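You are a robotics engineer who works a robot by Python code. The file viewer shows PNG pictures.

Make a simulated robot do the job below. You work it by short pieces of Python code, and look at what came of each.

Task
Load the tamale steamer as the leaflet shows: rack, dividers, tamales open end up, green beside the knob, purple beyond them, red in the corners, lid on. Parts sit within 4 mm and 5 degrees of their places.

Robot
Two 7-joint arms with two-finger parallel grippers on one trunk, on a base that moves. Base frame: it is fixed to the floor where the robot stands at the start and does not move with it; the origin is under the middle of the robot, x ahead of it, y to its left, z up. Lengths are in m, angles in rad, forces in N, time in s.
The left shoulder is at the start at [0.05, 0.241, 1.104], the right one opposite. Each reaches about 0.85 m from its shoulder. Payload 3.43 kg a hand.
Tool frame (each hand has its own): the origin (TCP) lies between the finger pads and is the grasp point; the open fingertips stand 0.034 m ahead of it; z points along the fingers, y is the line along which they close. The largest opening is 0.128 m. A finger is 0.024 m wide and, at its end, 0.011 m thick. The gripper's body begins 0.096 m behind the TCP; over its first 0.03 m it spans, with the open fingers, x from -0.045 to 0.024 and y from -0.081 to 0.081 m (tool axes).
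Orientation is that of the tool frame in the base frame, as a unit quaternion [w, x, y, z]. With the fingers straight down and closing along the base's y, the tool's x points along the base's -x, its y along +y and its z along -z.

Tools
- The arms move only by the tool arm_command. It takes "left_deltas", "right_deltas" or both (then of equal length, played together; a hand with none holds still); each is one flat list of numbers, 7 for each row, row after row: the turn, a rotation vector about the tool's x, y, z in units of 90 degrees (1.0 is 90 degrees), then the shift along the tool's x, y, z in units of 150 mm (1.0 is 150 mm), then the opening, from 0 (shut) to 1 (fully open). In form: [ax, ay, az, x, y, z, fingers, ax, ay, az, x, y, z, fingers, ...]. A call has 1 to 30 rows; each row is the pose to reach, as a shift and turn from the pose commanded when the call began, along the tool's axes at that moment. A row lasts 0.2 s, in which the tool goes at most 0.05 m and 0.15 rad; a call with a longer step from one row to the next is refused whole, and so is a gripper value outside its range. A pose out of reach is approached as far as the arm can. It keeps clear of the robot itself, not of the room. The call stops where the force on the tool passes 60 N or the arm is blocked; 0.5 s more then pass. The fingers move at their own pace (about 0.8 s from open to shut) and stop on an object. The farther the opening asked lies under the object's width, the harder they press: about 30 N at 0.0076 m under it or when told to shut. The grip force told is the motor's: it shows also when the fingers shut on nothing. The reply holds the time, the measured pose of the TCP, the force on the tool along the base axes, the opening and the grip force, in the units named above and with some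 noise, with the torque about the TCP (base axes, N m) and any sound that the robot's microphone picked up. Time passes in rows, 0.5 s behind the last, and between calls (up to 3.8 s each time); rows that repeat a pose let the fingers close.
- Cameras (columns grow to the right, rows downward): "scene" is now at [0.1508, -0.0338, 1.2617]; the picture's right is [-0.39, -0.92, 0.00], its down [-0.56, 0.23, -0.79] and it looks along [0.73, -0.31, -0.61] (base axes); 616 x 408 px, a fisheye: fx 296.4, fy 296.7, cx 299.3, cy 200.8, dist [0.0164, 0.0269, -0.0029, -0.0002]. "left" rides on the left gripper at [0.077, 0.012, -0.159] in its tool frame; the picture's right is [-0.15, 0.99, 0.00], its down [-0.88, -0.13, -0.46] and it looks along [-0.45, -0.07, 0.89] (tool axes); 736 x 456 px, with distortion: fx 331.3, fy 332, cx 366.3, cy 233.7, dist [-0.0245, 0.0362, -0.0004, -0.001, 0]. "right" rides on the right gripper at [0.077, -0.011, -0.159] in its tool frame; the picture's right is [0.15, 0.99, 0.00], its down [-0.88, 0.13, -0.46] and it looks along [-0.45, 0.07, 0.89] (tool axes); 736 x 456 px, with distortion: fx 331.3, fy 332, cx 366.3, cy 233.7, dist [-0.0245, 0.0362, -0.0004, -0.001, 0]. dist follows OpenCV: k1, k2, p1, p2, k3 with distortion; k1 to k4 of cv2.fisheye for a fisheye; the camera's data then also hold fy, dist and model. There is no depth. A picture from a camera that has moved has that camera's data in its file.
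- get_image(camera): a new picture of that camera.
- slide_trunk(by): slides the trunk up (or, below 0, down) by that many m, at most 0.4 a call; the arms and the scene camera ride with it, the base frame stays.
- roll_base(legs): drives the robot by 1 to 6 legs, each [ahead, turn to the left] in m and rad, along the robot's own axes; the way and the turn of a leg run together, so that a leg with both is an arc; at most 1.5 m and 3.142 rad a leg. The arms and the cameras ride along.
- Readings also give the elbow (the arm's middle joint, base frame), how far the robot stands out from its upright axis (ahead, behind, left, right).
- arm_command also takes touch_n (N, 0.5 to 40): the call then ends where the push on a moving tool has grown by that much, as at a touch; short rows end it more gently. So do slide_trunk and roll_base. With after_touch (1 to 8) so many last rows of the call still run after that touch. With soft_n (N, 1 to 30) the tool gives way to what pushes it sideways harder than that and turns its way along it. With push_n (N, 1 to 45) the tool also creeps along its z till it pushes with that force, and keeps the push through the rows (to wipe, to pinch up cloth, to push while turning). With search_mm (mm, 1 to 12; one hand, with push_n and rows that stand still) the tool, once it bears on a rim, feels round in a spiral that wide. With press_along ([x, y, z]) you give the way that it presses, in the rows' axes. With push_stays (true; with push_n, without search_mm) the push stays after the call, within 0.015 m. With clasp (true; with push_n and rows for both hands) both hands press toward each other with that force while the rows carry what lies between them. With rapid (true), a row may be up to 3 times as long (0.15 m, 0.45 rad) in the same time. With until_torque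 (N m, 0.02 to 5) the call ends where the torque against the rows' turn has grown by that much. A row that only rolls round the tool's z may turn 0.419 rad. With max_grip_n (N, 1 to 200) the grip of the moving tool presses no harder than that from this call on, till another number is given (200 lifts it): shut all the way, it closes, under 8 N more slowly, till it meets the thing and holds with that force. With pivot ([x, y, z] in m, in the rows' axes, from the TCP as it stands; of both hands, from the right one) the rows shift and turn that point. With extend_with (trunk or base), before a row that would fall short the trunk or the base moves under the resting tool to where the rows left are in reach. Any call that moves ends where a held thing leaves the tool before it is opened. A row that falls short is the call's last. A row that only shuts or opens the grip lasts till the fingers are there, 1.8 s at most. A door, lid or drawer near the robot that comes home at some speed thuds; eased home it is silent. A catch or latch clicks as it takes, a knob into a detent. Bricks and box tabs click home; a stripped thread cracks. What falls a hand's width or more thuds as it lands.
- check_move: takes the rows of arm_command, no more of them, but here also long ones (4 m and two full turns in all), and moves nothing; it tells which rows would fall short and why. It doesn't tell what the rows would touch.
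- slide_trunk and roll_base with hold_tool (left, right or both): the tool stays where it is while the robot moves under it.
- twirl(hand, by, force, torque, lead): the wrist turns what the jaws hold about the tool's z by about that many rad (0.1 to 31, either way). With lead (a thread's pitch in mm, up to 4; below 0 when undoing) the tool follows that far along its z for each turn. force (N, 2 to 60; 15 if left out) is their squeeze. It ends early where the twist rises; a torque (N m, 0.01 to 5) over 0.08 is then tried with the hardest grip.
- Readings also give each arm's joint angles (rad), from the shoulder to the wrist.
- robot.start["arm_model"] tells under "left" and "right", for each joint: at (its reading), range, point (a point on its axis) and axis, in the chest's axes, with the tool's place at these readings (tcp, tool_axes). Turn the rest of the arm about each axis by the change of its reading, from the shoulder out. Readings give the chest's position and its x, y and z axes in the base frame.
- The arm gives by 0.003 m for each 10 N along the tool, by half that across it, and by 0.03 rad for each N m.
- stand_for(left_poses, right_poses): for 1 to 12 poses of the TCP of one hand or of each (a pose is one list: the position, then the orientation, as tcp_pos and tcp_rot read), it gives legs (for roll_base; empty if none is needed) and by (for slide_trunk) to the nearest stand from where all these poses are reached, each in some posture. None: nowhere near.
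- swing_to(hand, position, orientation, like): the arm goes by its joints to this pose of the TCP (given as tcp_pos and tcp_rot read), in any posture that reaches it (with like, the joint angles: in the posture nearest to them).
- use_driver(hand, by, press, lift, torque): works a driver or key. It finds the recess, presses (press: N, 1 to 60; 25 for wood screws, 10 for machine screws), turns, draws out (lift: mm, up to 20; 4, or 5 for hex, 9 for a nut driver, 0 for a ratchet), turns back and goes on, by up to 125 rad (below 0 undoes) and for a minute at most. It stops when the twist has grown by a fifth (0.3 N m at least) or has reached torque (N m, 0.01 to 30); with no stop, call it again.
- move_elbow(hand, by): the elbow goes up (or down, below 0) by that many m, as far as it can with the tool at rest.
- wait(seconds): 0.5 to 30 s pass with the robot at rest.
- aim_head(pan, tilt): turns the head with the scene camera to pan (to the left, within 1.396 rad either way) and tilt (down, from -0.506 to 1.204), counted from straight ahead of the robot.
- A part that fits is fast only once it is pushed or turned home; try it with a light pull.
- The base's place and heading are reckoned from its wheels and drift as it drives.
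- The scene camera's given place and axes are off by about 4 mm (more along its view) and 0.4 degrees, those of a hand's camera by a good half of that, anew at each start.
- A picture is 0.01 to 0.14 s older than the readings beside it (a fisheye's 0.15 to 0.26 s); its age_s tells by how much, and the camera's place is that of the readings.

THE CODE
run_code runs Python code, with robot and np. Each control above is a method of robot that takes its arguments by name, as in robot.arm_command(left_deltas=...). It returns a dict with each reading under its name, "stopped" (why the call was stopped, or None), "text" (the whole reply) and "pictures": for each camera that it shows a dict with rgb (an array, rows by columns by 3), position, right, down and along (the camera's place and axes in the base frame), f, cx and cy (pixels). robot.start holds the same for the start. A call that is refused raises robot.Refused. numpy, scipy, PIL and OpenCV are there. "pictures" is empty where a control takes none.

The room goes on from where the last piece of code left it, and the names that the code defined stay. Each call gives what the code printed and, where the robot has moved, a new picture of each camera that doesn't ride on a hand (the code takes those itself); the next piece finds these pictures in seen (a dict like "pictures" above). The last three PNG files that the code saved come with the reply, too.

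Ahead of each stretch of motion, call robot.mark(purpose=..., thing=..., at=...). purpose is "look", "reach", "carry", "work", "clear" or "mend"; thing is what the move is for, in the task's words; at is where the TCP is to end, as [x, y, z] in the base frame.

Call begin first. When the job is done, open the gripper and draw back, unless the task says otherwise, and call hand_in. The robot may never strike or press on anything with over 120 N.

Request:
begin()

```text
The code runs in /workdir/runs/start0.
time_s: 0.0
left_tcp_pos: [0.434, 0.0758, 1.2441]
left_tcp_rot: [0.0, -0.001, 1.0, 0.001]
left_force: [-0.9, -0.2, 1.4]
left_torque: [0.0, -0.01, -0.02]
left_grip_width: 0.128
left_grasp_force: 0.1
left_joint angles: [2.452, 0.15, -1.799, 0.937, 2.346, -2.011, 0.864]
left_elbow: [0.253, 0.2651, 1.338]
right_tcp_pos: [0.3698, -0.2404, 1.228]
right_tcp_rot: [-0.001, 0.001, 1.0, 0.0]
right_force: [0.5, 0.4, 0.0]
right_torque: [-0.02, 0.0, 0.01]
right_grip_width: 0.1281
right_grasp_force: 0.1
right_joint angles: [-0.302, 2.548, 0.897, 1.454, 2.501, -1.897, 0.658]
right_elbow: [0.14, -0.3988, 1.3531]
trunk travel left (down, up): [-0.275, 0.126]
robot x, y, heading: [-0.0, -0.0003, -0.0]
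stands out: [0.482, 0.28, 0.339, 0.476]
chest position: [-0.0005, -0.0003, 1.1032]
chest axes: [[1.0, 0.0, 0.0], [0.0, 1.0, 0.0], [0.0, 0.0, 1.0]]
head pan, tilt: [-0.396, 0.654]
at 0 s; pictures: scene
```

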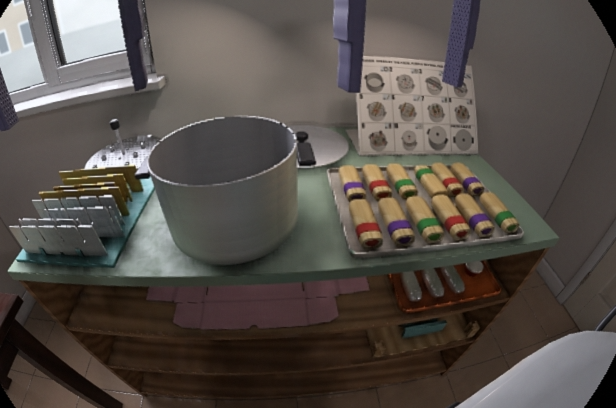

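```python
from PIL import Image
import cv2, json
print(robot.start.keys())
for k,v in robot.start.items():
    if k not in('pictures',): print(k, v)
def save(p,name,scale=1,crop=None):
    im=Image.fromarray(np.asarray(p['rgb']).astype(np.uint8))
    if crop: im=im.crop(crop)
    if scale!=1: im=im.resize((int(im.width*scale),int(im.height*scale)),Image.LANCZOS)
    im.save(name)
P={}
for c in ['scene','left','right']:
    r=robot.get_image(camera=c)
    print(r.keys())
    p=r['pictures'][c]; P[c]=p
    print({k:v for k,v in p.items() if k!='rgb'})
    save(p,c+'.png',2)
```

```text
dict_keys(['stopped', 'text', 'time_s', 'left_tcp_pos', 'left_tcp_rot', 'left_force', 'left_torque', 'left_grip_width', 'left_grasp_force', 'left_joint angles', 'left_elbow', 'right_tcp_pos', 'right_tcp_rot', 'right_force', 'right_torque', 'right_grip_width', 'right_grasp_force', 'right_joint angles', 'right_elbow', 'trunk travel left (down, up)', 'robot x, y, heading', 'stands out', 'chest position', 'chest axes', 'head pan, tilt', 'pictures', 'arm_model'])
stopped None
text time_s: 0.0
left_tcp_pos: [0.434, 0.0758, 1.2441]
left_tcp_rot: [0.0, -0.001, 1.0, 0.001]
left_force: [-0.9, -0.2, 1.4]
left_torque: [0.0, -0.01, -0.02]
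left_grip_width: 0.128
left_grasp_force: 0.1
left_joint angles: [2.452, 0.15, -1.799, 0.937, 2.346, -2.011, 0.864]
left_elbow: [0.253, 0.2651, 1.338]
right_tcp_pos: [0.3698, -0.2404, 1.228]
right_tcp_rot: [-0.001, 0.001, 1.0, 0.0]
right_force: [0.5, 0.4, 0.0]
right_torque: [-0.02, 0.0, 0.01]
right_grip_width: 0.1281
right_grasp_force: 0.1
right_joint angles: [-0.302, 2.548, 0.897, 1.454, 2.501, -1.897, 0.658]
right_elbow: [0.14, -0.3988, 1.3531]
trunk travel left (down, up): [-0.275, 0.126]
robot x, y, heading: [-0.0, -0.0003, -0.0]
stands out: [0.482, 0.28, 0.339, 0.476]
chest position: [-0.0005, -0.0003, 1.1032]
chest axes: [[1.0, 0.0, 0.0], [0.0, 1.0, 0.0], [0.0, 0.0, 1.0]]
head pan, tilt: [-0.396, 0.654]
time_s 0.0
left_tcp_pos [0.434, 0.0758, 1.2441]
left_tcp_rot [0.0, -0.001, 1.0, 0.001]
left_force [-0.9, -0.2, 1.4]
left_torque [0.0, -0.01, -0.02]
left_grip_width 0.128
left_grasp_force 0.1
left_joint angles [2.452, 0.15, -1.799, 0.937, 2.346, -2.011, 0.864]
left_elbow [0.253, 0.2651, 1.338]
right_tcp_pos [0.3698, -0.2404, 1.228]
right_tcp_rot [-0.001, 0.001, 1.0, 0.0]
right_force [0.5, 0.4, 0.0]
right_torque [-0.02, 0.0, 0.01]
right_grip_width 0.1281
right_grasp_force 0.1
right_joint angles [-0.302, 2.548, 0.897, 1.454, 2.501, -1.897, 0.658]
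right_elbow [0.14, -0.3988, 1.3531]
trunk travel left (down, up) [-0.275, 0.126]
robot x, y, heading [-0.0, -0.0003, -0.0]
stands out [0.482, 0.28, 0.339, 0.476]
chest position [-0.0005, -0.0003, 1.1032]
chest axes [[1.0, 0.0, 0.0], [0.0, 1.0, 0.0], [0.0, 0.0, 1.0]]
head pan, tilt [-0.396, 0.654]
arm_model {'left': {'at': [2.45131, 0.1508, -1.79891, 0.93724, 2.34555, -2.0101, 0.86429], 'range': [[-1.15192, 2.96706], [-0.40143, 2.56563], [-2.56563, 2.56563], [0.03491, 2.51327], [-2.86234, 2.86234], [-2.00713, 2.00713], [-3.00197, 3.00197]], 'point': [[0.05, 0.1768, 0.0], [0.05, 0.2412, 0.0], [0.1085, 0.2551, 0.0709], [0.2505, 0.2685, 0.2357], [0.314, 0.2163, 0.2893], [0.434, 0.0761, 0.3762], [0.434, 0.0761, 0.3212]], 'axis': [[0.0, -1.0, 0.0], [-0.7711, 0.0, 0.6367], [-0.6295, -0.1502, -0.7623], [0.7295, 0.2236, -0.6464], [-0.5883, 0.6872, -0.4262], [-0.7597, -0.6503, 0.0001], [-0.0006, 0.0008, 1.0]], 'slides': [False, False, False, False, False, False, False], 'tcp': [0.4341, 0.0759, 0.1402], 'tool_axes': [[-1.0, -0.0015, -0.0006], [-0.0015, 1.0, -0.0008], [0.0006, -0.0008, -1.0]]}, 'right': {'at': [-0.30229, 2.54853, 0.89692, 1.45421, 2.50123, -1.89752, 0.65851], 'range': [[-1.15192, 2.96706], [-0.40143, 2.56563], [-2.56563, 2.56563], [0.03491, 2.51327], [-2.86234, 2.86234], [-2.00713, 2.00713], [-3.00197, 3.00197]], 'point': [[0.05, -0.1767, 0.0], [0.05, -0.2411, 0.0], [0.073, -0.2931, 0.0736], [0.1411, -0.4015, 0.25], [0.2162, -0.3585, 0.2961], [0.3691, -0.2405, 0.3617], [0.3692, -0.2405, 0.3067]], 'axis': [[0.0, -1.0, 0.0], [-0.9546, 0.0, 0.2978], [0.2469, -0.559, 0.7916], [-0.6421, 0.5174, 0.5657], [0.7496, 0.5785, 0.3217], [0.6109, -0.7917, 0.0001], [0.0006, 0.0003, -1.0]], 'slides': [False, False, False, False, False, False, False], 'tcp': [0.3693, -0.2404, 0.1257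], 'tool_axes': [[-1.0, 0.0013, -0.0006], [0.0013, 1.0, 0.0003], [0.0006, 0.0003, -1.0]]}}
dict_keys(['stopped', 'text', 'taken', 'pictures'])
{'position': array([ 0.1508, -0.0338,  1.2617]), 'right': array([-0.3858, -0.9226,  0.    ]), 'down': array([-0.5614,  0.2348, -0.7935]), 'along': array([ 0.7321, -0.3062, -0.6086]), 'f': 296.4, 'cx': 299.3, 'cy': 200.8, 'fy': 296.7, 'dist': array([ 0.0164,  0.0269, -0.0029, -0.0002]), 'model': 'fisheye', 'age_s': 0.249}
dict_keys(['stopped', 'text', 'taken', 'pictures'])
{'position': array([0.3567, 0.0871, 1.4032]), 'right': array([ 1.477e-01,  9.890e-01, -5.000e-04]), 'down': array([ 0.8799, -0.1311,  0.4566]), 'along': array([ 0.4515, -0.0679, -0.8897]), 'f': 331.3, 'cx': 366.3, 'cy': 233.7, 'fy': 332.0, 'dist': array([-0.0245,  0.0362, -0.0004, -0.001 ,  0.    ]), 'model': 'radial', 'age_s': 0.096}
dict_keys(['stopped', 'text', 'taken', 'pictures'])
{'position': array([ 0.2939, -0.2525,  1.3881]), 'right': array([-1.448e-01,  9.894e-01,  9.000e-04]), 'down': array([0.8797, 0.1283, 0.4579]), 'along': array([ 0.453 ,  0.0671, -0.889 ]), 'f': 331.3, 'cx': 366.3, 'cy': 233.7, 'fy': 332.0, 'dist': array([-0.0245,  0.0362, -0.0004, -0.001 ,  0.    ]), 'model': 'radial', 'age_s': 0.107}
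at 0 s; pictures: scene.png, left.png, right.png
```

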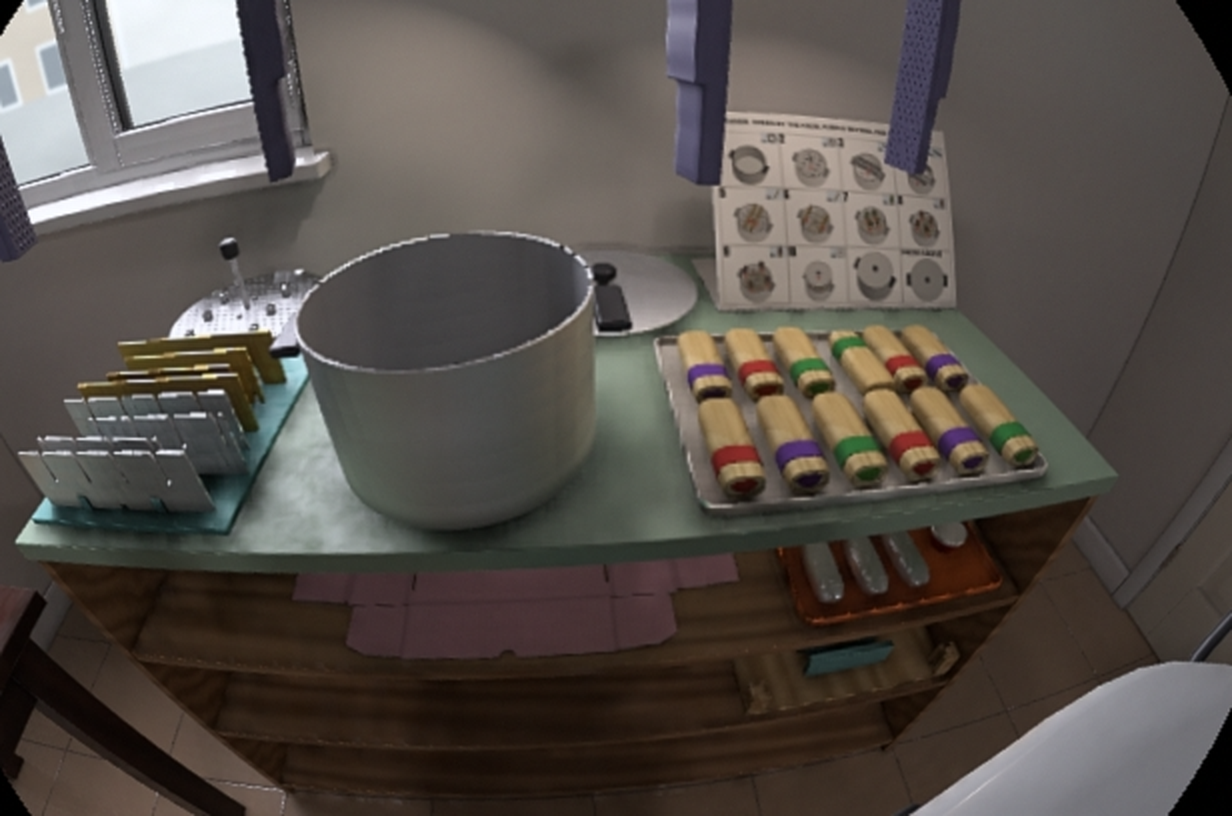

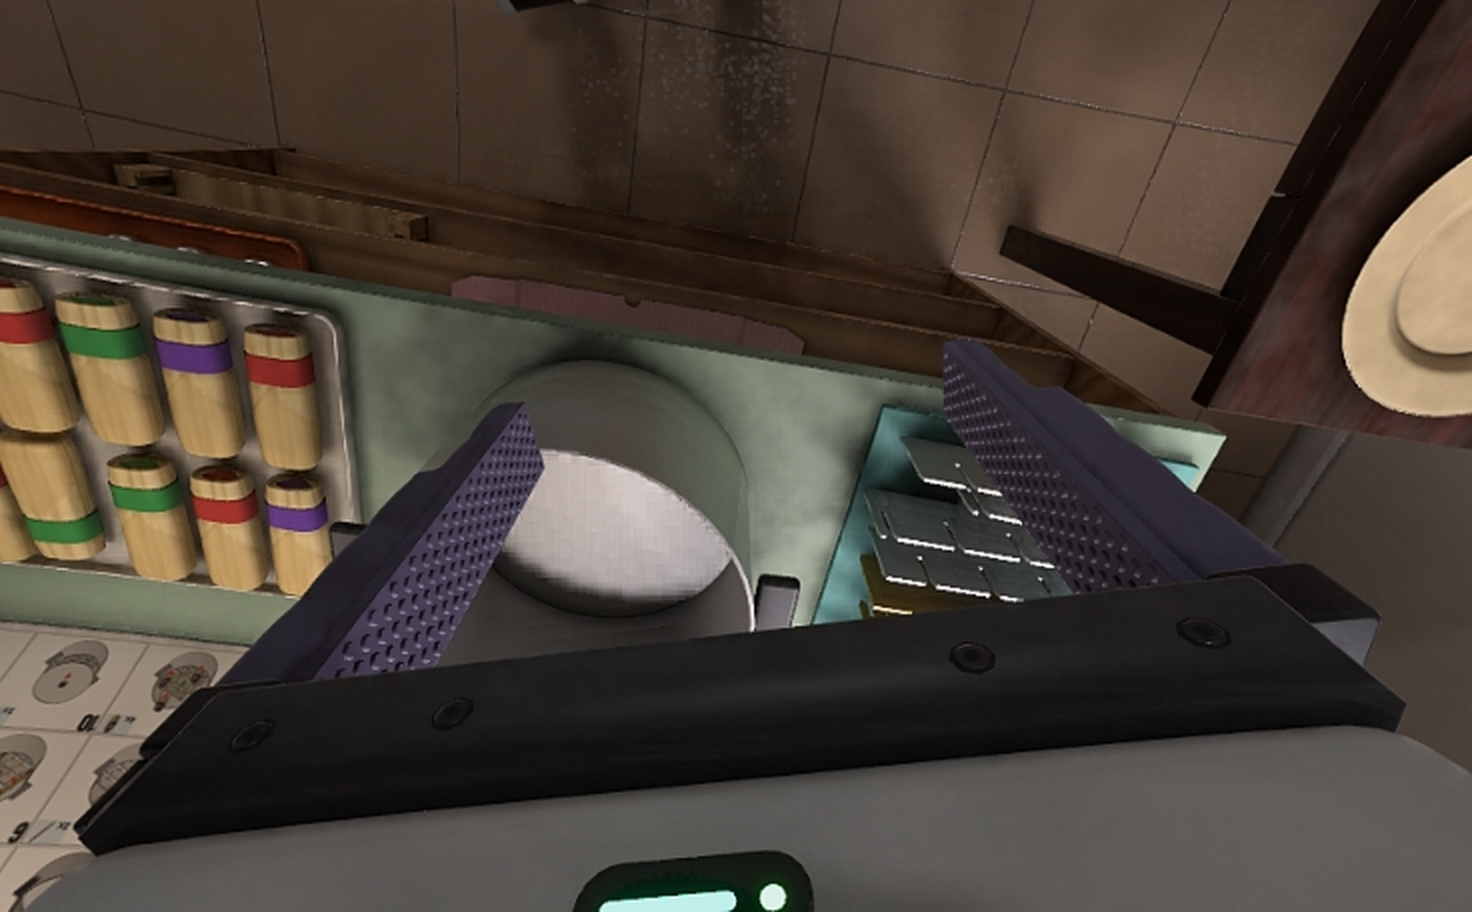

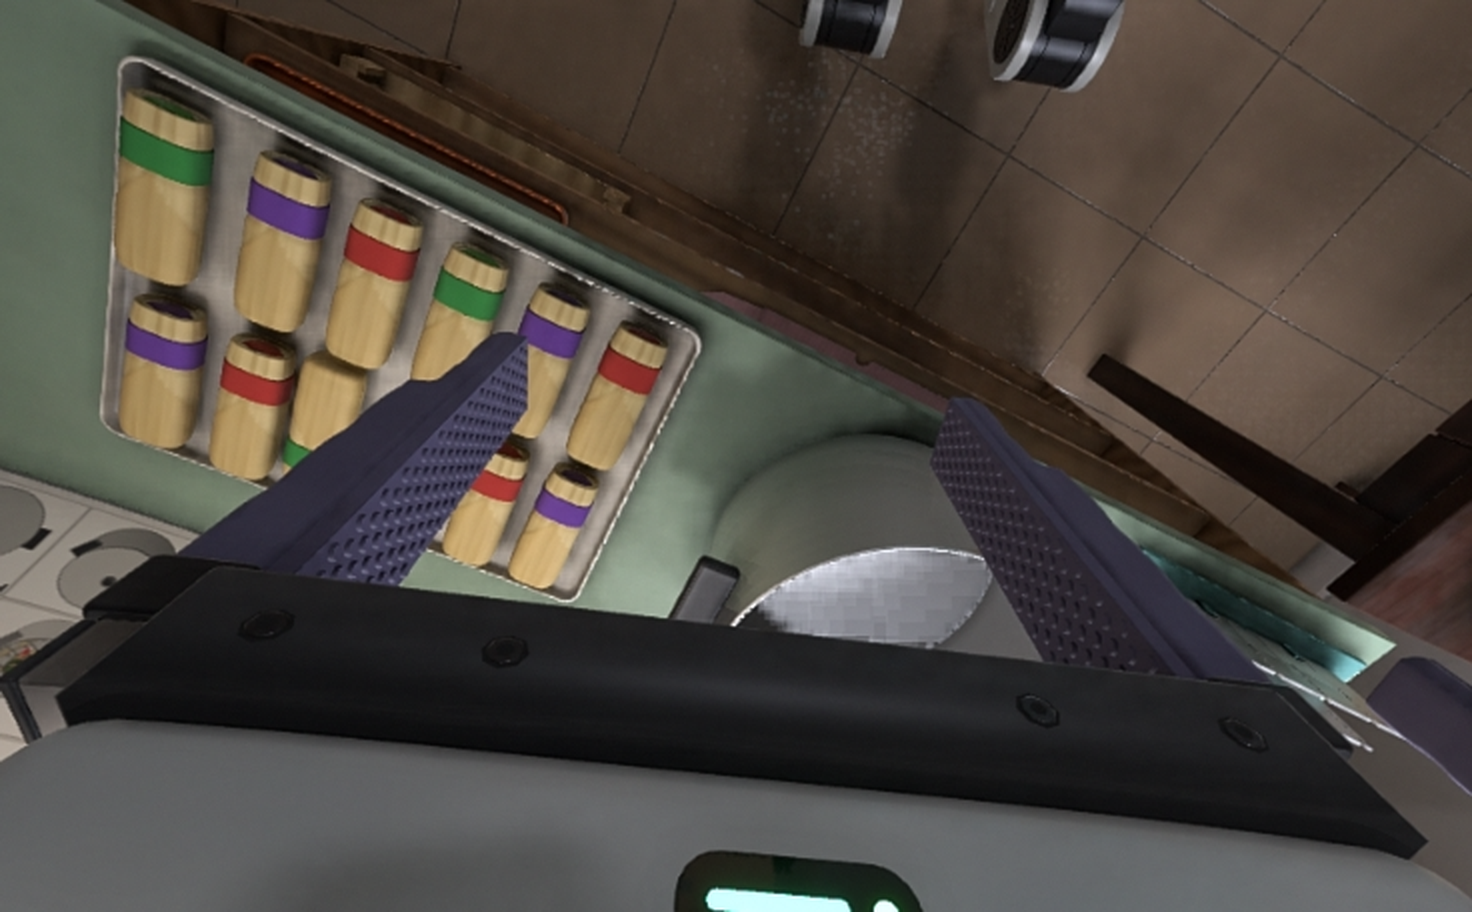

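```python
def avg(c,n=8):
    ims=[robot.get_image(camera=c)['pictures'][c] for i in range(n)]
    p=dict(ims[-1]); p['rgb']=np.mean([np.asarray(i['rgb']).astype(float) for i in ims],0)
    return p
S0=avg('scene',10)
save(S0,'a.png',8,(345,48,490,165))
save(S0,'b.png',7,(0,105,190,280))
save(S0,'c.png',6,(270,110,530,270))
```

```text
at 0 s; pictures: a.png, b.png, c.png
```

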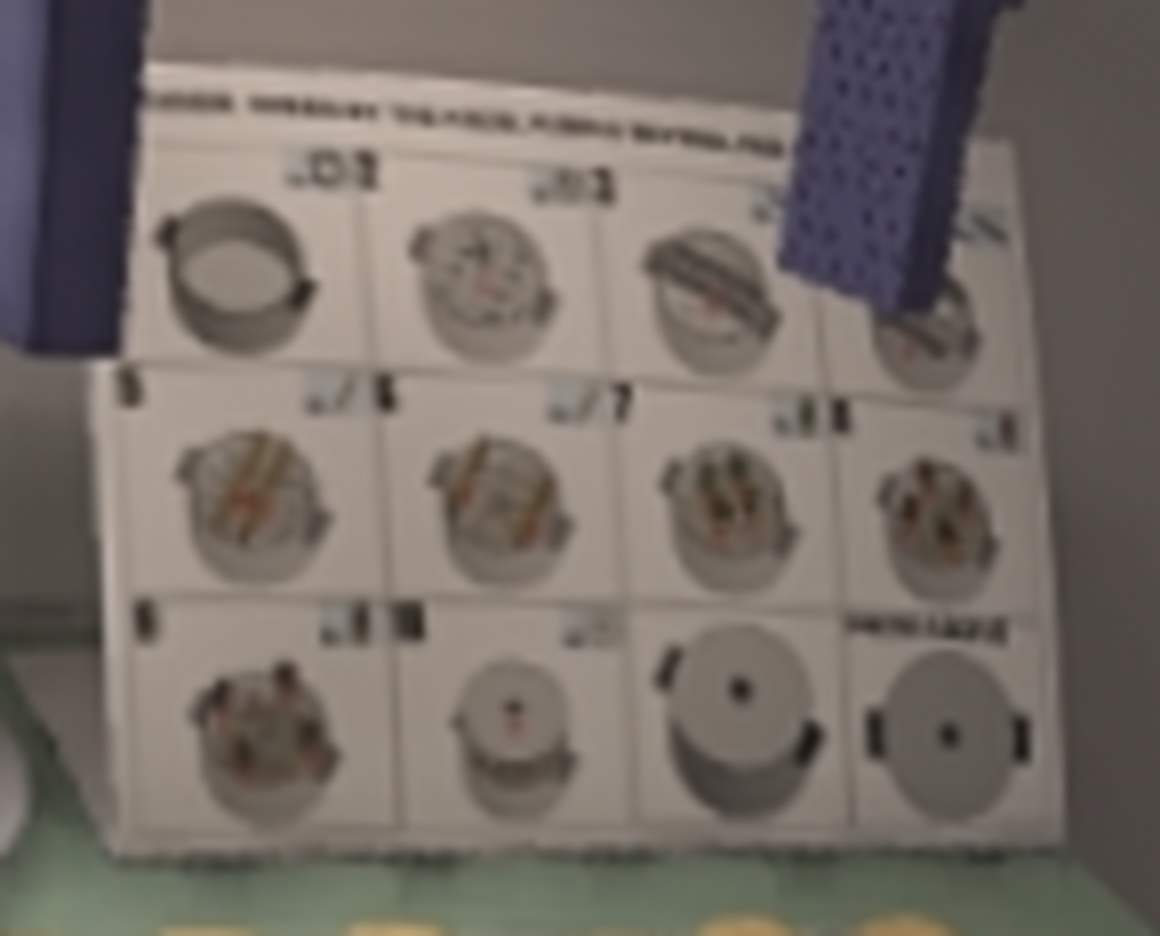

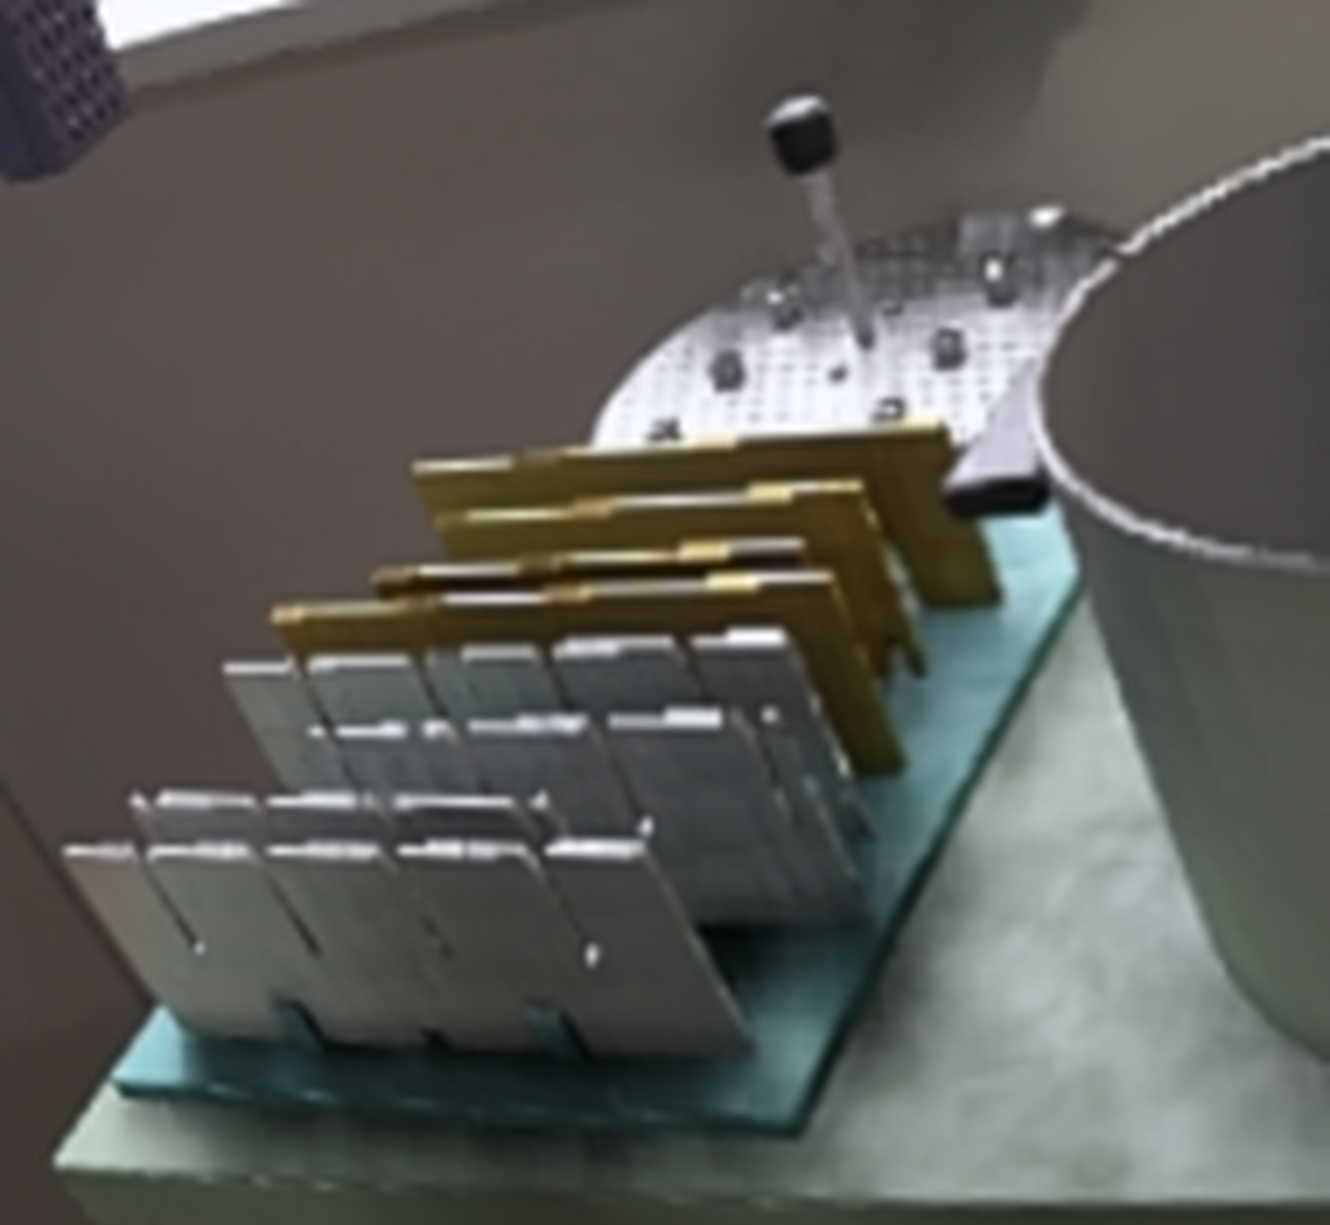

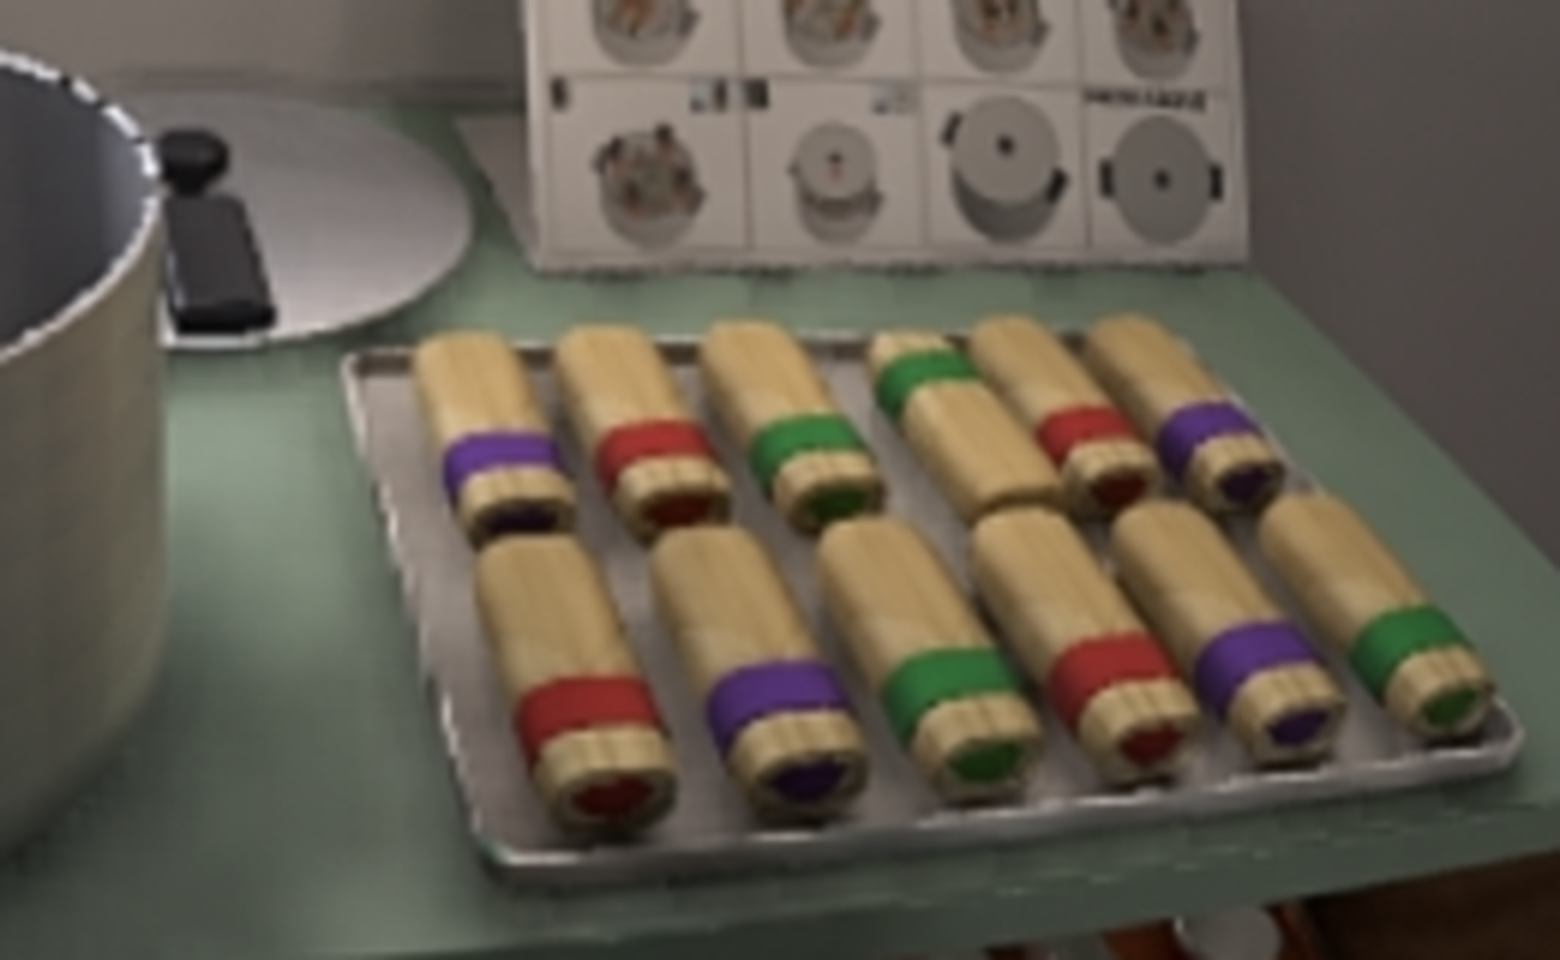

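```python
from scipy.spatial.transform import Rotation as Rot, Slerp
from scipy.optimize import least_squares
np.set_printoptions(precision=4,suppress=True,linewidth=160)
def camR(p): return np.array([p['right'],p['down'],p['along']]).T
def camK(p): return np.array([[p['f'],0,p['cx']],[0,p['fy'],p['cy']],[0,0,1.]])
def ray(p,uv):
    uv=np.array(uv,float).reshape(-1,1,2)
    if p['model']=='fisheye': n=cv2.fisheye.undistortPoints(uv,camK(p),np.array(p['dist'],float).reshape(4,1))
    else: n=cv2.undistortPointsIter(uv,camK(p),np.array(p['dist'],float),None,None,(3,50,1e-9))
    n=n.reshape(-1,2); d=np.c_[n,np.ones(len(n))]@camR(p).T
    d/=np.linalg.norm(d,axis=1)[:,None]
    return d[0] if len(d)==1 else d
def proj(p,X):
    X=np.array(X,float); one=X.ndim==1; X=X.reshape(-1,3)
    c=(X-p['position'])@camR(p)
    if p['model']=='fisheye':
        r=np.hypot(c[:,0],c[:,1]); th=np.arctan2(r,c[:,2]); k=p['dist']
        td=th*(1+k[0]*th**2+k[1]*th**4+k[2]*th**6+k[3]*th**8); s=td/np.maximum(r,1e-9)
        x=c[:,0]*s; y=c[:,1]*s
    else:
        a=c[:,0]/c[:,2]; b=c[:,1]/c[:,2]; k1,k2,p1,p2,k3=p['dist']; r2=a*a+b*b
        s=1+k1*r2+k2*r2**2+k3*r2**3
        x=a*s+2*p1*a*b+p2*(r2+2*a*a); y=b*s+p1*(r2+2*b*b)+2*p2*a*b
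    uv=np.c_[x*p['f']+p['cx'],y*p['fy']+p['cy']]
    return uv[0] if one else uv
def onz(p,uv,z):
    d=ray(p,uv); o=np.array(p['position'])
    if d.ndim==1: return o+d*(z-o[2])/d[2]
    return o+d*((z-o[2])/d[:,2])[:,None]
def tri(obs):
    A=np.zeros((3,3));b=np.zeros(3);L=[]
    for p,uv in obs:
        d=ray(p,uv);o=np.array(p['position']);M=np.eye(3)-np.outer(d,d);A+=M;b+=M@o;L.append((M,o))
    X=np.linalg.solve(A,b)
    return X,[round(float(np.linalg.norm(M@(X-o))),4) for M,o in L]
h=lambda u,v:((u+.5)/2-.5,(v+.5)/2-.5)
S,L,Rr=P['scene'],P['left'],P['right']
print('tray FL',tri([(S,h(707,508)),(Rr,h(698,340)),(L,h(337,321))]))
print('tray FR',tri([(S,h(1045,465)),(Rr,h(124,60))]))
print('tray BL',tri([(S,h(657,340)),(Rr,h(572,599))]))
print('table FL',tri([(S,h(17,542)),(L,h(1225,436)),(Rr,h(1397,645))]))
print('stand FR',tri([(S,h(229,529)),(L,h(884,407))]))
print('stand FL',tri([(S,h(35,519)),(L,h(1198,465)),(Rr,h(1365,663))]))
print('handleR near',tri([(S,h(630,323)),(Rr,h(706,558))]))
print('handleL near',tri([(S,h(271,350)),(L,h(800,577))]))
```

```text
tray FL (array([ 0.4483, -0.2599,  0.8627]), [0.0046, 0.0029, 0.0022])
tray FR (array([ 0.3188, -0.6513,  0.8704]), [0.0004, 0.0004])
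tray BL (array([ 0.7246, -0.3516,  0.8647]), [0.0033, 0.0033])
table FL (array([0.6714, 0.4952, 0.8485]), [0.01, 0.0025, 0.0075])
stand FR (array([0.6006, 0.1859, 0.8448]), [0.0034, 0.0034])
stand FL (array([0.6943, 0.4696, 0.8562]), [0.0101, 0.0033, 0.0069])
handleR near (array([ 0.5624, -0.2335,  1.0012]), [0.0023, 0.0023])
handleL near (array([0.6666, 0.0893, 0.9925]), [0.0035, 0.0035])
at 0 s; pictures: none, as the robot has not moved
```

```python
def ortho(p,z,c,size,res=0.001,ang=0.,grid=0.05,name=None,interp=cv2.INTER_CUBIC):
    # view from above; up = direction ang, right = ang-90deg
    W,H=int(size[0]/res),int(size[1]/res)
    f=np.array([np.cos(ang),np.sin(ang)]); r=np.array([np.sin(ang),-np.cos(ang)])
    uu,vv=np.meshgrid((np.arange(W)-W/2)*res,(H/2-np.arange(H))*res)
    XY=np.array(c)[None,None,:2]+uu[...,None]*r+vv[...,None]*f
    X=np.concatenate([XY,np.full((H,W,1),z)],2).reshape(-1,3)
    uv=proj(p,X).reshape(H,W,2).astype(np.float32)
    im=cv2.remap(np.asarray(p['rgb']).astype(np.float32),uv[...,0],uv[...,1],interp)
    im=np.clip(im,0,255).astype(np.uint8).copy()
    if grid:
        for k in range(-30,31):
            u=int(round(W/2+k*grid/res)); v=int(round(H/2-k*grid/res))
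            if 0<=u<W: cv2.line(im,(u,0),(u,8),(255,255,0),1); cv2.putText(im,'%g'%round(k*grid*1000),(u+2,20),0,0.4,(255,255,0),1)
            if 0<=v<H: cv2.line(im,(0,v),(8,v),(255,255,0),1); cv2.putText(im,'%g'%round(k*grid*1000),(10,v+4),0,0.4,(255,255,0),1)
            for j in range(-30,31):
                v2=int(round(H/2-j*grid/res))
                if 0<=u<W and 0<=v2<H: cv2.circle(im,(u,v2),1,(255,255,0),-1)
    if name: Image.fromarray(im).save(name)
    return im
ortho(S0,0.85,(0.6,-0.1),(1.5,1.1),0.001,0,0.1,'a.png')
for uv in [(17,542),(1116,476),(560,538),(960,312),(720,310),(956,305)]:
    print(uv,onz(S,h(*uv),0.85))
```

```text
(17, 542) [0.6606 0.4774 0.85  ]
(1116, 476) [ 0.2609 -0.773   0.85  ]
(560, 538) [ 0.4761 -0.1321  0.85  ]
(960, 312) [ 0.6414 -0.8966  0.85  ]
(720, 310) [ 0.7824 -0.4905  0.85  ]
(956, 305) [ 0.6621 -0.9117  0.85  ]
at 0 s; pictures: a.png
```

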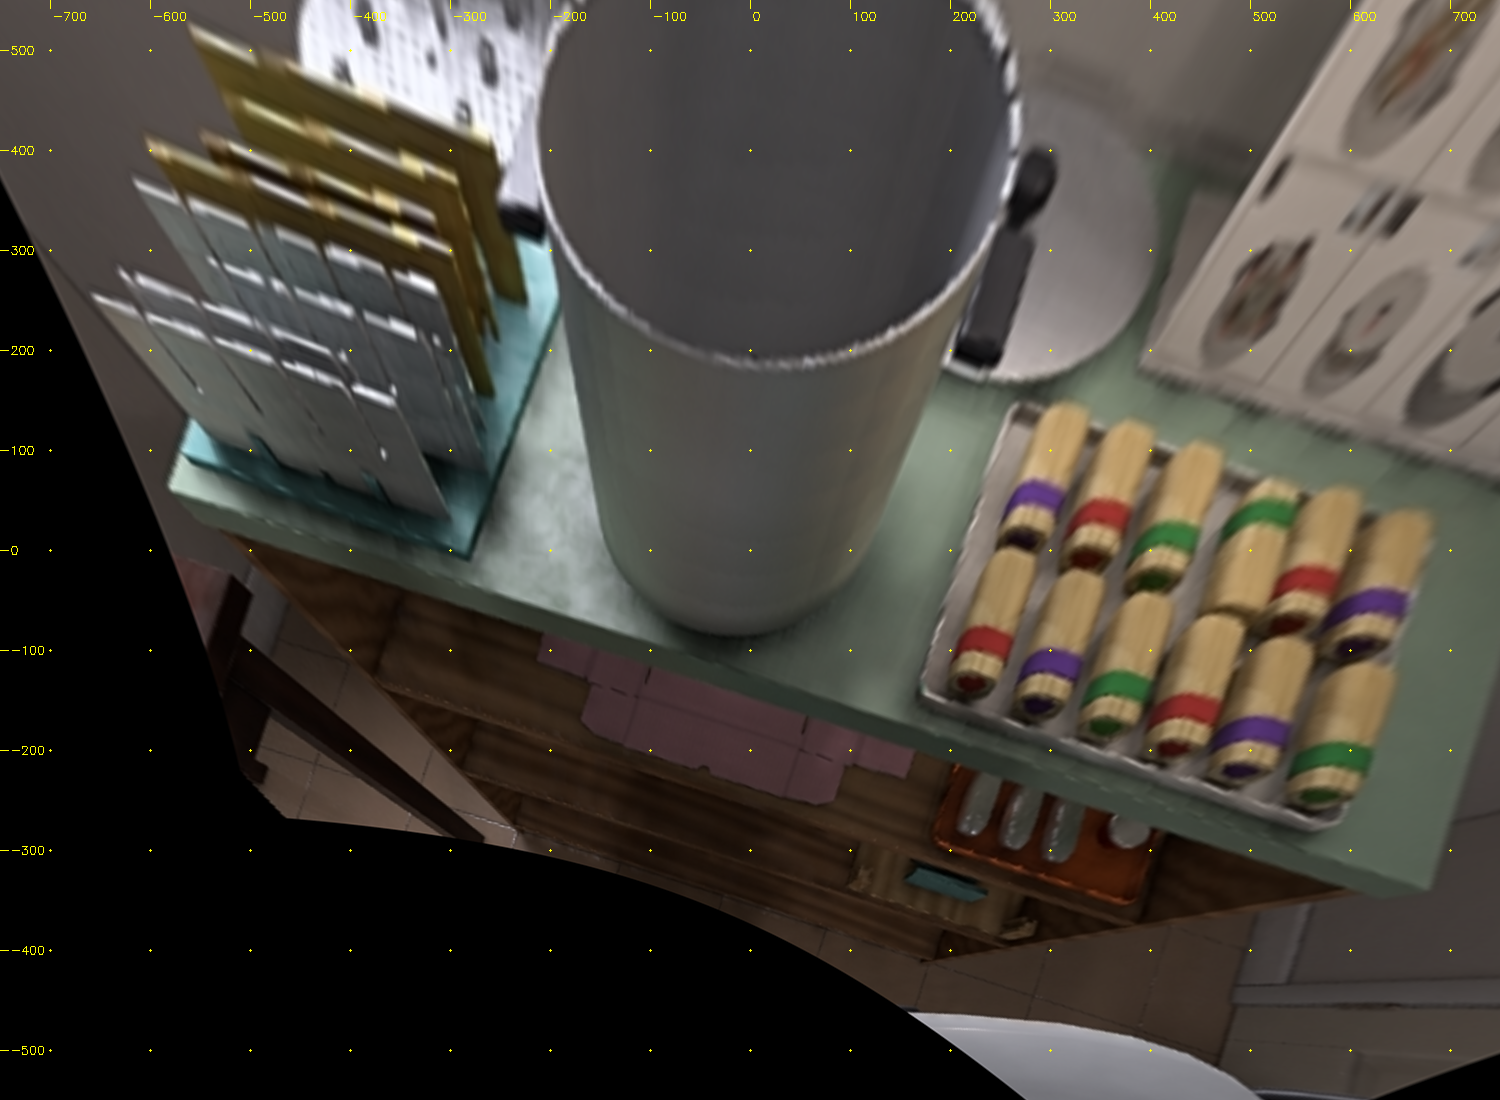

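```python
import time
print(tri([(S,(345+408/8-.5,48+625/8-.5)),(L,h(88,722))]),tri([(S,(345+147/8-.5,48+622/8-.5)),(L,h(15,832))]))
TH=np.radians(-17.7)
A=np.array([np.cos(TH),np.sin(TH),0]); Lf=np.array([-np.sin(TH),np.cos(TH),0]); Z=np.array([0,0,1.])
def T2B(a,l,z): return a*A+l*Lf+z*Z
def B2T(X): X=np.array(X); return np.stack([X@A,X@Lf,X@Z],-1)
def q2R(q): return Rot.from_quat([q[1],q[2],q[3],q[0]]).as_matrix()
def R2q(R): q=Rot.from_matrix(R).as_quat(); return [float(q[3]),float(q[0]),float(q[1]),float(q[2])]
def rv(v): return Rot.from_rotvec(v).as_matrix()
def unit(v): v=np.array(v,float); return v/np.linalg.norm(v)
ST=dict(robot.start)
CMD={}
def meas(hand,r=None):
    r=r or ST
    return np.array(r[hand+'_tcp_pos'],float),q2R(r[hand+'_tcp_rot'])
def sync(hand):
    p,R=meas(hand); g=CMD[hand][2] if hand in CMD else 1.0
    CMD[hand]=[p,R,g]
for hd in('left','right'): sync(hd)
# arm model
AM=robot.start['arm_model']
def fk(hand,q,pts=False):
    m=AM[hand]; R=np.eye(3); t=np.zeros(3); out=[]; ax=[]
    for i in range(7):
        a=unit(m['axis'][i]); c=np.array(m['point'][i])
        out.append(R@c+t); ax.append(R@a)
        Ri=rv(a*(q[i]-m['at'][i])); t=t+R@(c-Ri@c); R=R@Ri
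    p=R@np.array(m['tcp'])+t; Rt=R@np.array(m['tool_axes']).T
    return (p,Rt,np.array(out),np.array(ax)) if pts else (p,Rt)
def chest(r=None):
    r=r or ST
    return np.array(r['chest position']),np.array(r['chest axes']).T
def ik(hand,p,R,q0,ch=None,it=60):
    c,C=ch or chest(); p=C.T@(p-c); R=C.T@R
    lo,hi=np.array(AM[hand]['range']).T; q=np.clip(np.array(q0,float),lo,hi)
    for k in range(it):
        pp,RR,pt,ax=fk(hand,q,True)
        e=np.r_[p-pp,0.3*Rot.from_matrix(R@RR.T).as_rotvec()]
        if np.linalg.norm(e)<1e-4: break
        J=np.r_[np.cross(ax,pp-pt).T,0.3*ax.T]
        w=np.ones(7)
        for _ in range(3):
            Jw=J*w; dq=w*(Jw.T@np.linalg.solve(Jw@Jw.T+1e-4*np.eye(6),e))
            bad=((q<=lo+1e-6)&(dq<0))|((q>=hi-1e-6)&(dq>0))
            if not bad.any(): break
            w[bad]=0
        q=np.clip(q+dq*min(1,0.3/max(1e-9,abs(dq).max())),lo,hi)
    return q,float(np.linalg.norm(e))
def mkrows(hand,poses):
    p0,R0,_=CMD[hand]; out=[]
    for p,R,g in poses:
        out+=list(Rot.from_matrix(R0.T@R).as_rotvec()/(np.pi/2))+list(R0.T@(p-p0)/0.15)+[float(np.clip(g,0,1))]
    return [float(x) for x in out]
def path(hand,wps,v=0.04,w=0.12,blend=0.04,ease=True,start=None,n=None):
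    # wps: list of (p,R,g); rounded corners, eased ends; returns poses per row
    W=[tuple(start or CMD[hand])]+[tuple(x) for x in wps]
    Ps=[];Qs=[];Gs=[]
    ds=0.002
    for (p0,R0,g0),(p1,R1,g1) in zip(W[:-1],W[1:]):
        d=Rot.from_matrix(R0.T@R1).as_rotvec()
        Ln=max(np.linalg.norm(p1-p0),np.linalg.norm(d)*v/w,1e-4); k=max(1,int(round(Ln/ds)))
        for s in np.arange(k)/k:
            Ps.append(p0+(p1-p0)*s);Qs.append(Rot.from_matrix(R0@rv(d*s)).as_quat());Gs.append(g0+(g1-g0)*s)
    Ps.append(W[-1][0]);Qs.append(Rot.from_matrix(W[-1][1]).as_quat());Gs.append(W[-1][2])
    Qs=np.array(Qs)
    for i in range(1,len(Qs)):
        if Qs[i]@Qs[i-1]<0: Qs[i]*=-1
    D=np.c_[np.array(Ps),Qs,np.array(Gs)]; N=len(D); hw=int(blend/ds)
    if hw>0 and len(W)>2:
        D=np.array([D[i-min(hw,i,N-1-i):i+min(hw,i,N-1-i)+1].mean(0) for i in range(N)])
    RR=Rot.from_quat(D[:,3:7])
    seg=np.maximum(np.linalg.norm(np.diff(D[:,:3],axis=0),axis=1)/v,(RR[:-1].inv()*RR[1:]).magnitude()/w)+1e-6
    s=np.r_[0,np.cumsum(seg)]; tot=s[-1]
    m=n or max(1,int(np.ceil(tot+(1.4 if ease and tot>1.5 else 0))))
    sp=np.ones(m)
    if ease and m>=3: sp[0]=0.5; sp[-1]=0.35
    if ease and m>=5: sp[-2]=0.75
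    t=np.cumsum(sp)/sp.sum()*tot
    out=[]
    for x in t:
        d=np.array([np.interp(x,s,D[:,j]) for j in range(8)])
        out.append((d[:3],Rot.from_quat(d[3:7]).as_matrix(),d[7]))
    out[-1]=(np.array(W[-1][0],float),W[-1][1],W[-1][2])
    return out
def brief(r,hands=('left','right')):
    s='t=%.1f stopped=%s'%(r['time_s'],r['stopped'])
    for hd in hands:
        p,R=meas(hd,r); e=p-CMD[hd][0]; er=Rot.from_matrix(R@CMD[hd][1].T).as_rotvec()
        s+='\n %s T=%s err=%s mm %s deg F=%s Tq=%s w=%s gf=%s q=%s'%(hd,B2T(p),np.round(B2T(e)*1000,1),np.round(np.degrees(B2T(er)),2),np.round(B2T(r[hd+'_force']),1),np.round(B2T(r[hd+'_torque']),2),r[hd+'_grip_width'],r[hd+'_grasp_force'],r[hd+'_joint angles'])
    known=set(robot.start.keys())
    ex=[l for l in r['text'].split('\n') if l.split(':')[0] not in known]
    if ex: s+='\n  '+' | '.join(ex)
    print(s)
def run(left=None,right=None,quiet=False,**kw):
    global ST
    n=max(len(left or []),len(right or [])); pl={}
    for hd,ps in(('left',left),('right',right)):
        if ps: pl[hd]=list(ps)+[ps[-1]]*(n-len(ps))
    k=int(np.ceil(n/30)); cuts=np.linspace(0,n,k+1).round().astype(int)
    for i0,i1 in zip(cuts[:-1],cuts[1:]):
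        r=robot.arm_command(**{hd+'_deltas':mkrows(hd,ps[i0:i1]) for hd,ps in pl.items()},**kw)
        ST=r
        for hd,ps in pl.items(): CMD[hd]=[np.array(ps[i1-1][0]),ps[i1-1][1],ps[i1-1][2]]
        if r['stopped']: break
    if not quiet or r['stopped']: brief(r,pl.keys())
    if r['stopped']:
        for hd in pl: sync(hd)
    return r
def check(hand,poses):
    if len(poses)>30: poses=[poses[i] for i in np.linspace(0,len(poses)-1,30).round().astype(int)]
    r=robot.check_move(**{hand+'_deltas':mkrows(hand,poses)}); return r['text']
def Rdown(yaw,pitch=0.):
    # yaw: heading (table frame, rad) of the tool's -x when down; pitch tilts the fingers toward that heading
    return rv(Z*(TH+yaw))@rv([0,-pitch,0])@np.diag([-1.,1,-1])
def mark(purpose,thing,at): robot.mark(purpose=purpose,thing=thing,at=[float(x) for x in at])
print(B2T(onz(S,h(720,310),0.85)),B2T(onz(S,h(956,305),0.85)))
for hd in ('left','right'): print(fk(hd,ST[hd+'_joint angles'])[0]+chest()[0],meas(hd)[0])
```

```text
(array([ 0.7769, -0.6075,  0.9325]), [0.0021, 0.0021]) (array([ 0.7156, -0.4565,  1.0366]), [0.059, 0.059])
[ 0.8945 -0.2294  0.85  ] [ 0.9079 -0.6672  0.85  ]
[0.4333 0.0754 1.2436] [0.434  0.0758 1.2441]
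[ 0.3689 -0.2408  1.2291] [ 0.3698 -0.2404  1.228 ]
at 0 s; pictures: none, as the robot has not moved
```

```python
CAMT={}
for hd,sg in(('left',1),('right',-1)):
    p,R=meas(hd,robot.start); c=P[hd]
    CAMT[hd]=(R.T@(c['position']-p),R.T@camR(c))
    print(CAMT[hd])
def vcam(hand,p,R):
    c=dict(P[hand]); t,Rc=CAMT[hand]; M=R@Rc
    c.update(position=p+R@t,right=M[:,0],down=M[:,1],along=M[:,2]); return c
def onplane(p,uv,X0,n):
    d=ray(p,uv); o=np.array(p['position']); return o+d*((X0-o)@n)/(d@n)
n=unit(-A*np.cos(.3)+Z*np.sin(.3))
LC=[onplane(S,h(*u),T2B(0.9,-0.45,0.85),n) for u in[(720,310),(956,305),(943,130),(712,113)]]
print(B2T(np.array(LC)))
for a,l,z,pit,yaw in[(0.76,-0.42,1.12,65,-5),(0.80,-0.42,1.12,70,-5),(0.80,-0.42,1.12,55,-5),(0.78,-0.42,1.14,75,-5)]:
    p=T2B(a,l,z);R=Rdown(np.radians(yaw),np.radians(pit))
    print(B2T(vcam('right',p,R)['position']),proj(vcam('right',p,R),LC).round().tolist())
    print(check('right',path('right',[(p,R,1)])))
```

```text
(array([ 0.0773,  0.0118, -0.1591]), array([[-0.1497, -0.8796, -0.4514],
       [ 0.9887, -0.1319, -0.0706],
       [ 0.0025, -0.4569,  0.8896]]))
(array([ 0.0762, -0.0123, -0.1599]), array([[ 0.1468, -0.8785, -0.4546],
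       [ 0.9891,  0.1301,  0.068 ],
       [-0.0006, -0.4597,  0.8881]]))
[[ 0.8992 -0.2309  0.8474]
 [ 0.9011 -0.6611  0.8537]
 [ 0.9862 -0.6078  1.1288]
 [ 0.9838 -0.2174  1.1211]]
[ 0.5824 -0.4168  1.1185] [[621.0, -53.0], [148.0, -102.0], [219.0, 210.0], [538.0, 247.0]]
every row is in reach
[ 0.6232 -0.4168  1.1031] [[717.0, -163.0], [71.0, -234.0], [204.0, 193.0], [558.0, 236.0]]
every row is in reach
[ 0.6249 -0.417   1.1493] [[607.0, -25.0], [146.0, -67.0], [197.0, 240.0], [553.0, 276.0]]
every row is in reach
[ 0.6054 -0.417   1.1078] [[765.0, -251.0], [50.0, -332.0], [215.0, 159.0], [557.0, 202.0]]
every row is in reach
at 0 s; pictures: scene
```

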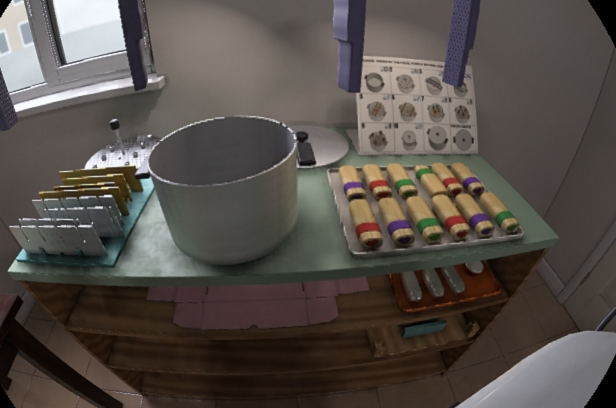

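```python
p=T2B(0.82,-0.425,1.07);R=Rdown(np.radians(-5),np.radians(52))
print(B2T(vcam('right',p,R)['position']),proj(vcam('right',p,R),LC).round().tolist())
mark('look','leaflet',p)
ps=path('right',[(T2B(0.62,-0.33,1.2),Rdown(np.radians(5),np.radians(28)),1),(p,R,1)],blend=0.1)
print(len(ps),check('right',ps))
r=run(right=ps)
LF1=avg('right',6)
im=Image.fromarray(LF1['rgb'].astype(np.uint8)).rotate(180); im.resize((1472,912),Image.LANCZOS).save('a.png')
```

```text
[ 0.6466 -0.4221  1.1084] [[615.0, 23.0], [133.0, -20.0], [179.0, 296.0], [569.0, 335.0]]
15 every row is in reach
t=3.5 stopped=None
 right T=[ 0.8209 -0.4251  1.0718] err=[ 0.9 -0.1  1.8] mm [-0.12 -0.04  0.05] deg F=[-0.3  0.7  0.6] Tq=[-0.01  0.03 -0.06] w=0.1281 gf=0.0 q=[-0.857, 2.133, 0.672, 0.946, 1.803, -0.684, 0.264]
  right joints allow a turn about the tool's z of: [2.793, -3.142]
at 4 s; pictures: scene, a.png
```

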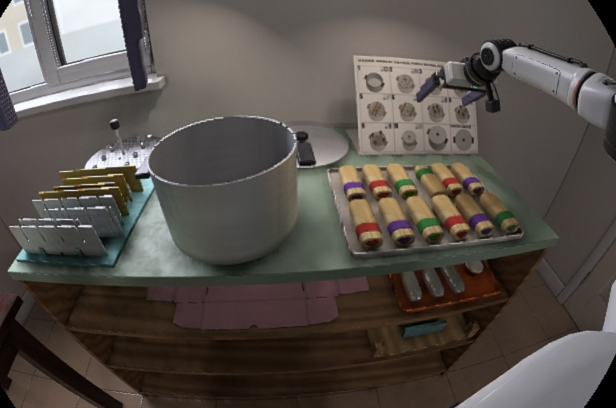

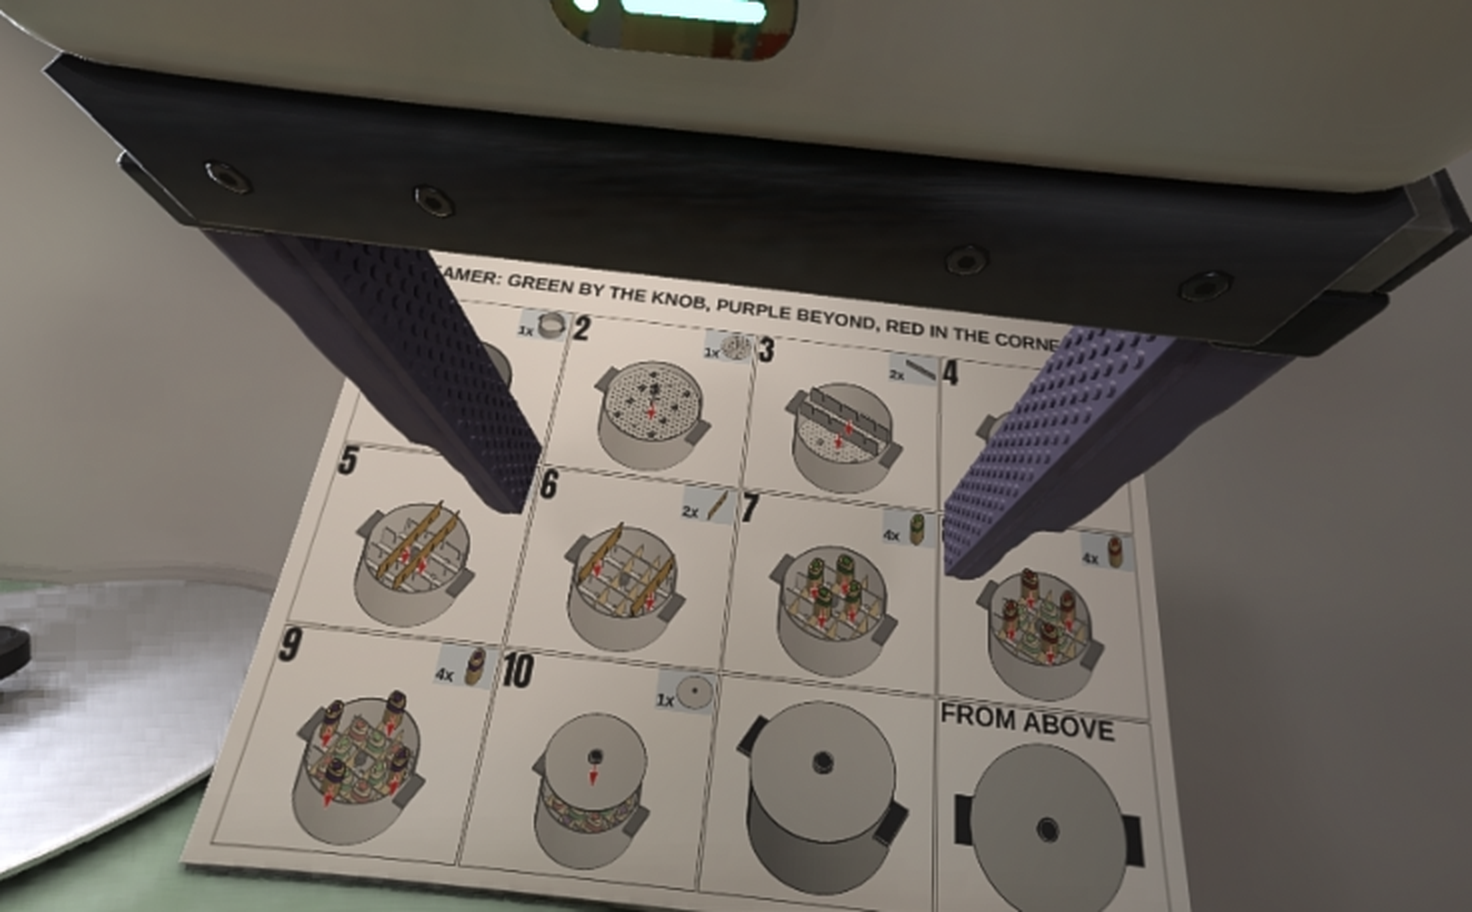

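```python
LF1=avg('right',16)
im=Image.fromarray(LF1['rgb'].astype(np.uint8)).rotate(180)
im.crop((280,150,480,255)).resize((1600,840),Image.BICUBIC).save('a.png')
im.crop((165,230,375,335)).resize((1680,840),Image.BICUBIC).save('b.png')
a=im.crop((370,245,575,360)).resize((1640,920),Image.BICUBIC); b=im.crop((130,315,255,430)).resize((1000,920),Image.BICUBIC)
c=Image.new('RGB',(1640,1840)); c.paste(a,(0,0)); c.paste(b,(0,920)); c.resize((1230,1380),Image.LANCZOS).save('c.png')
```

```text
at 4 s; pictures: a.png, b.png, c.png
```

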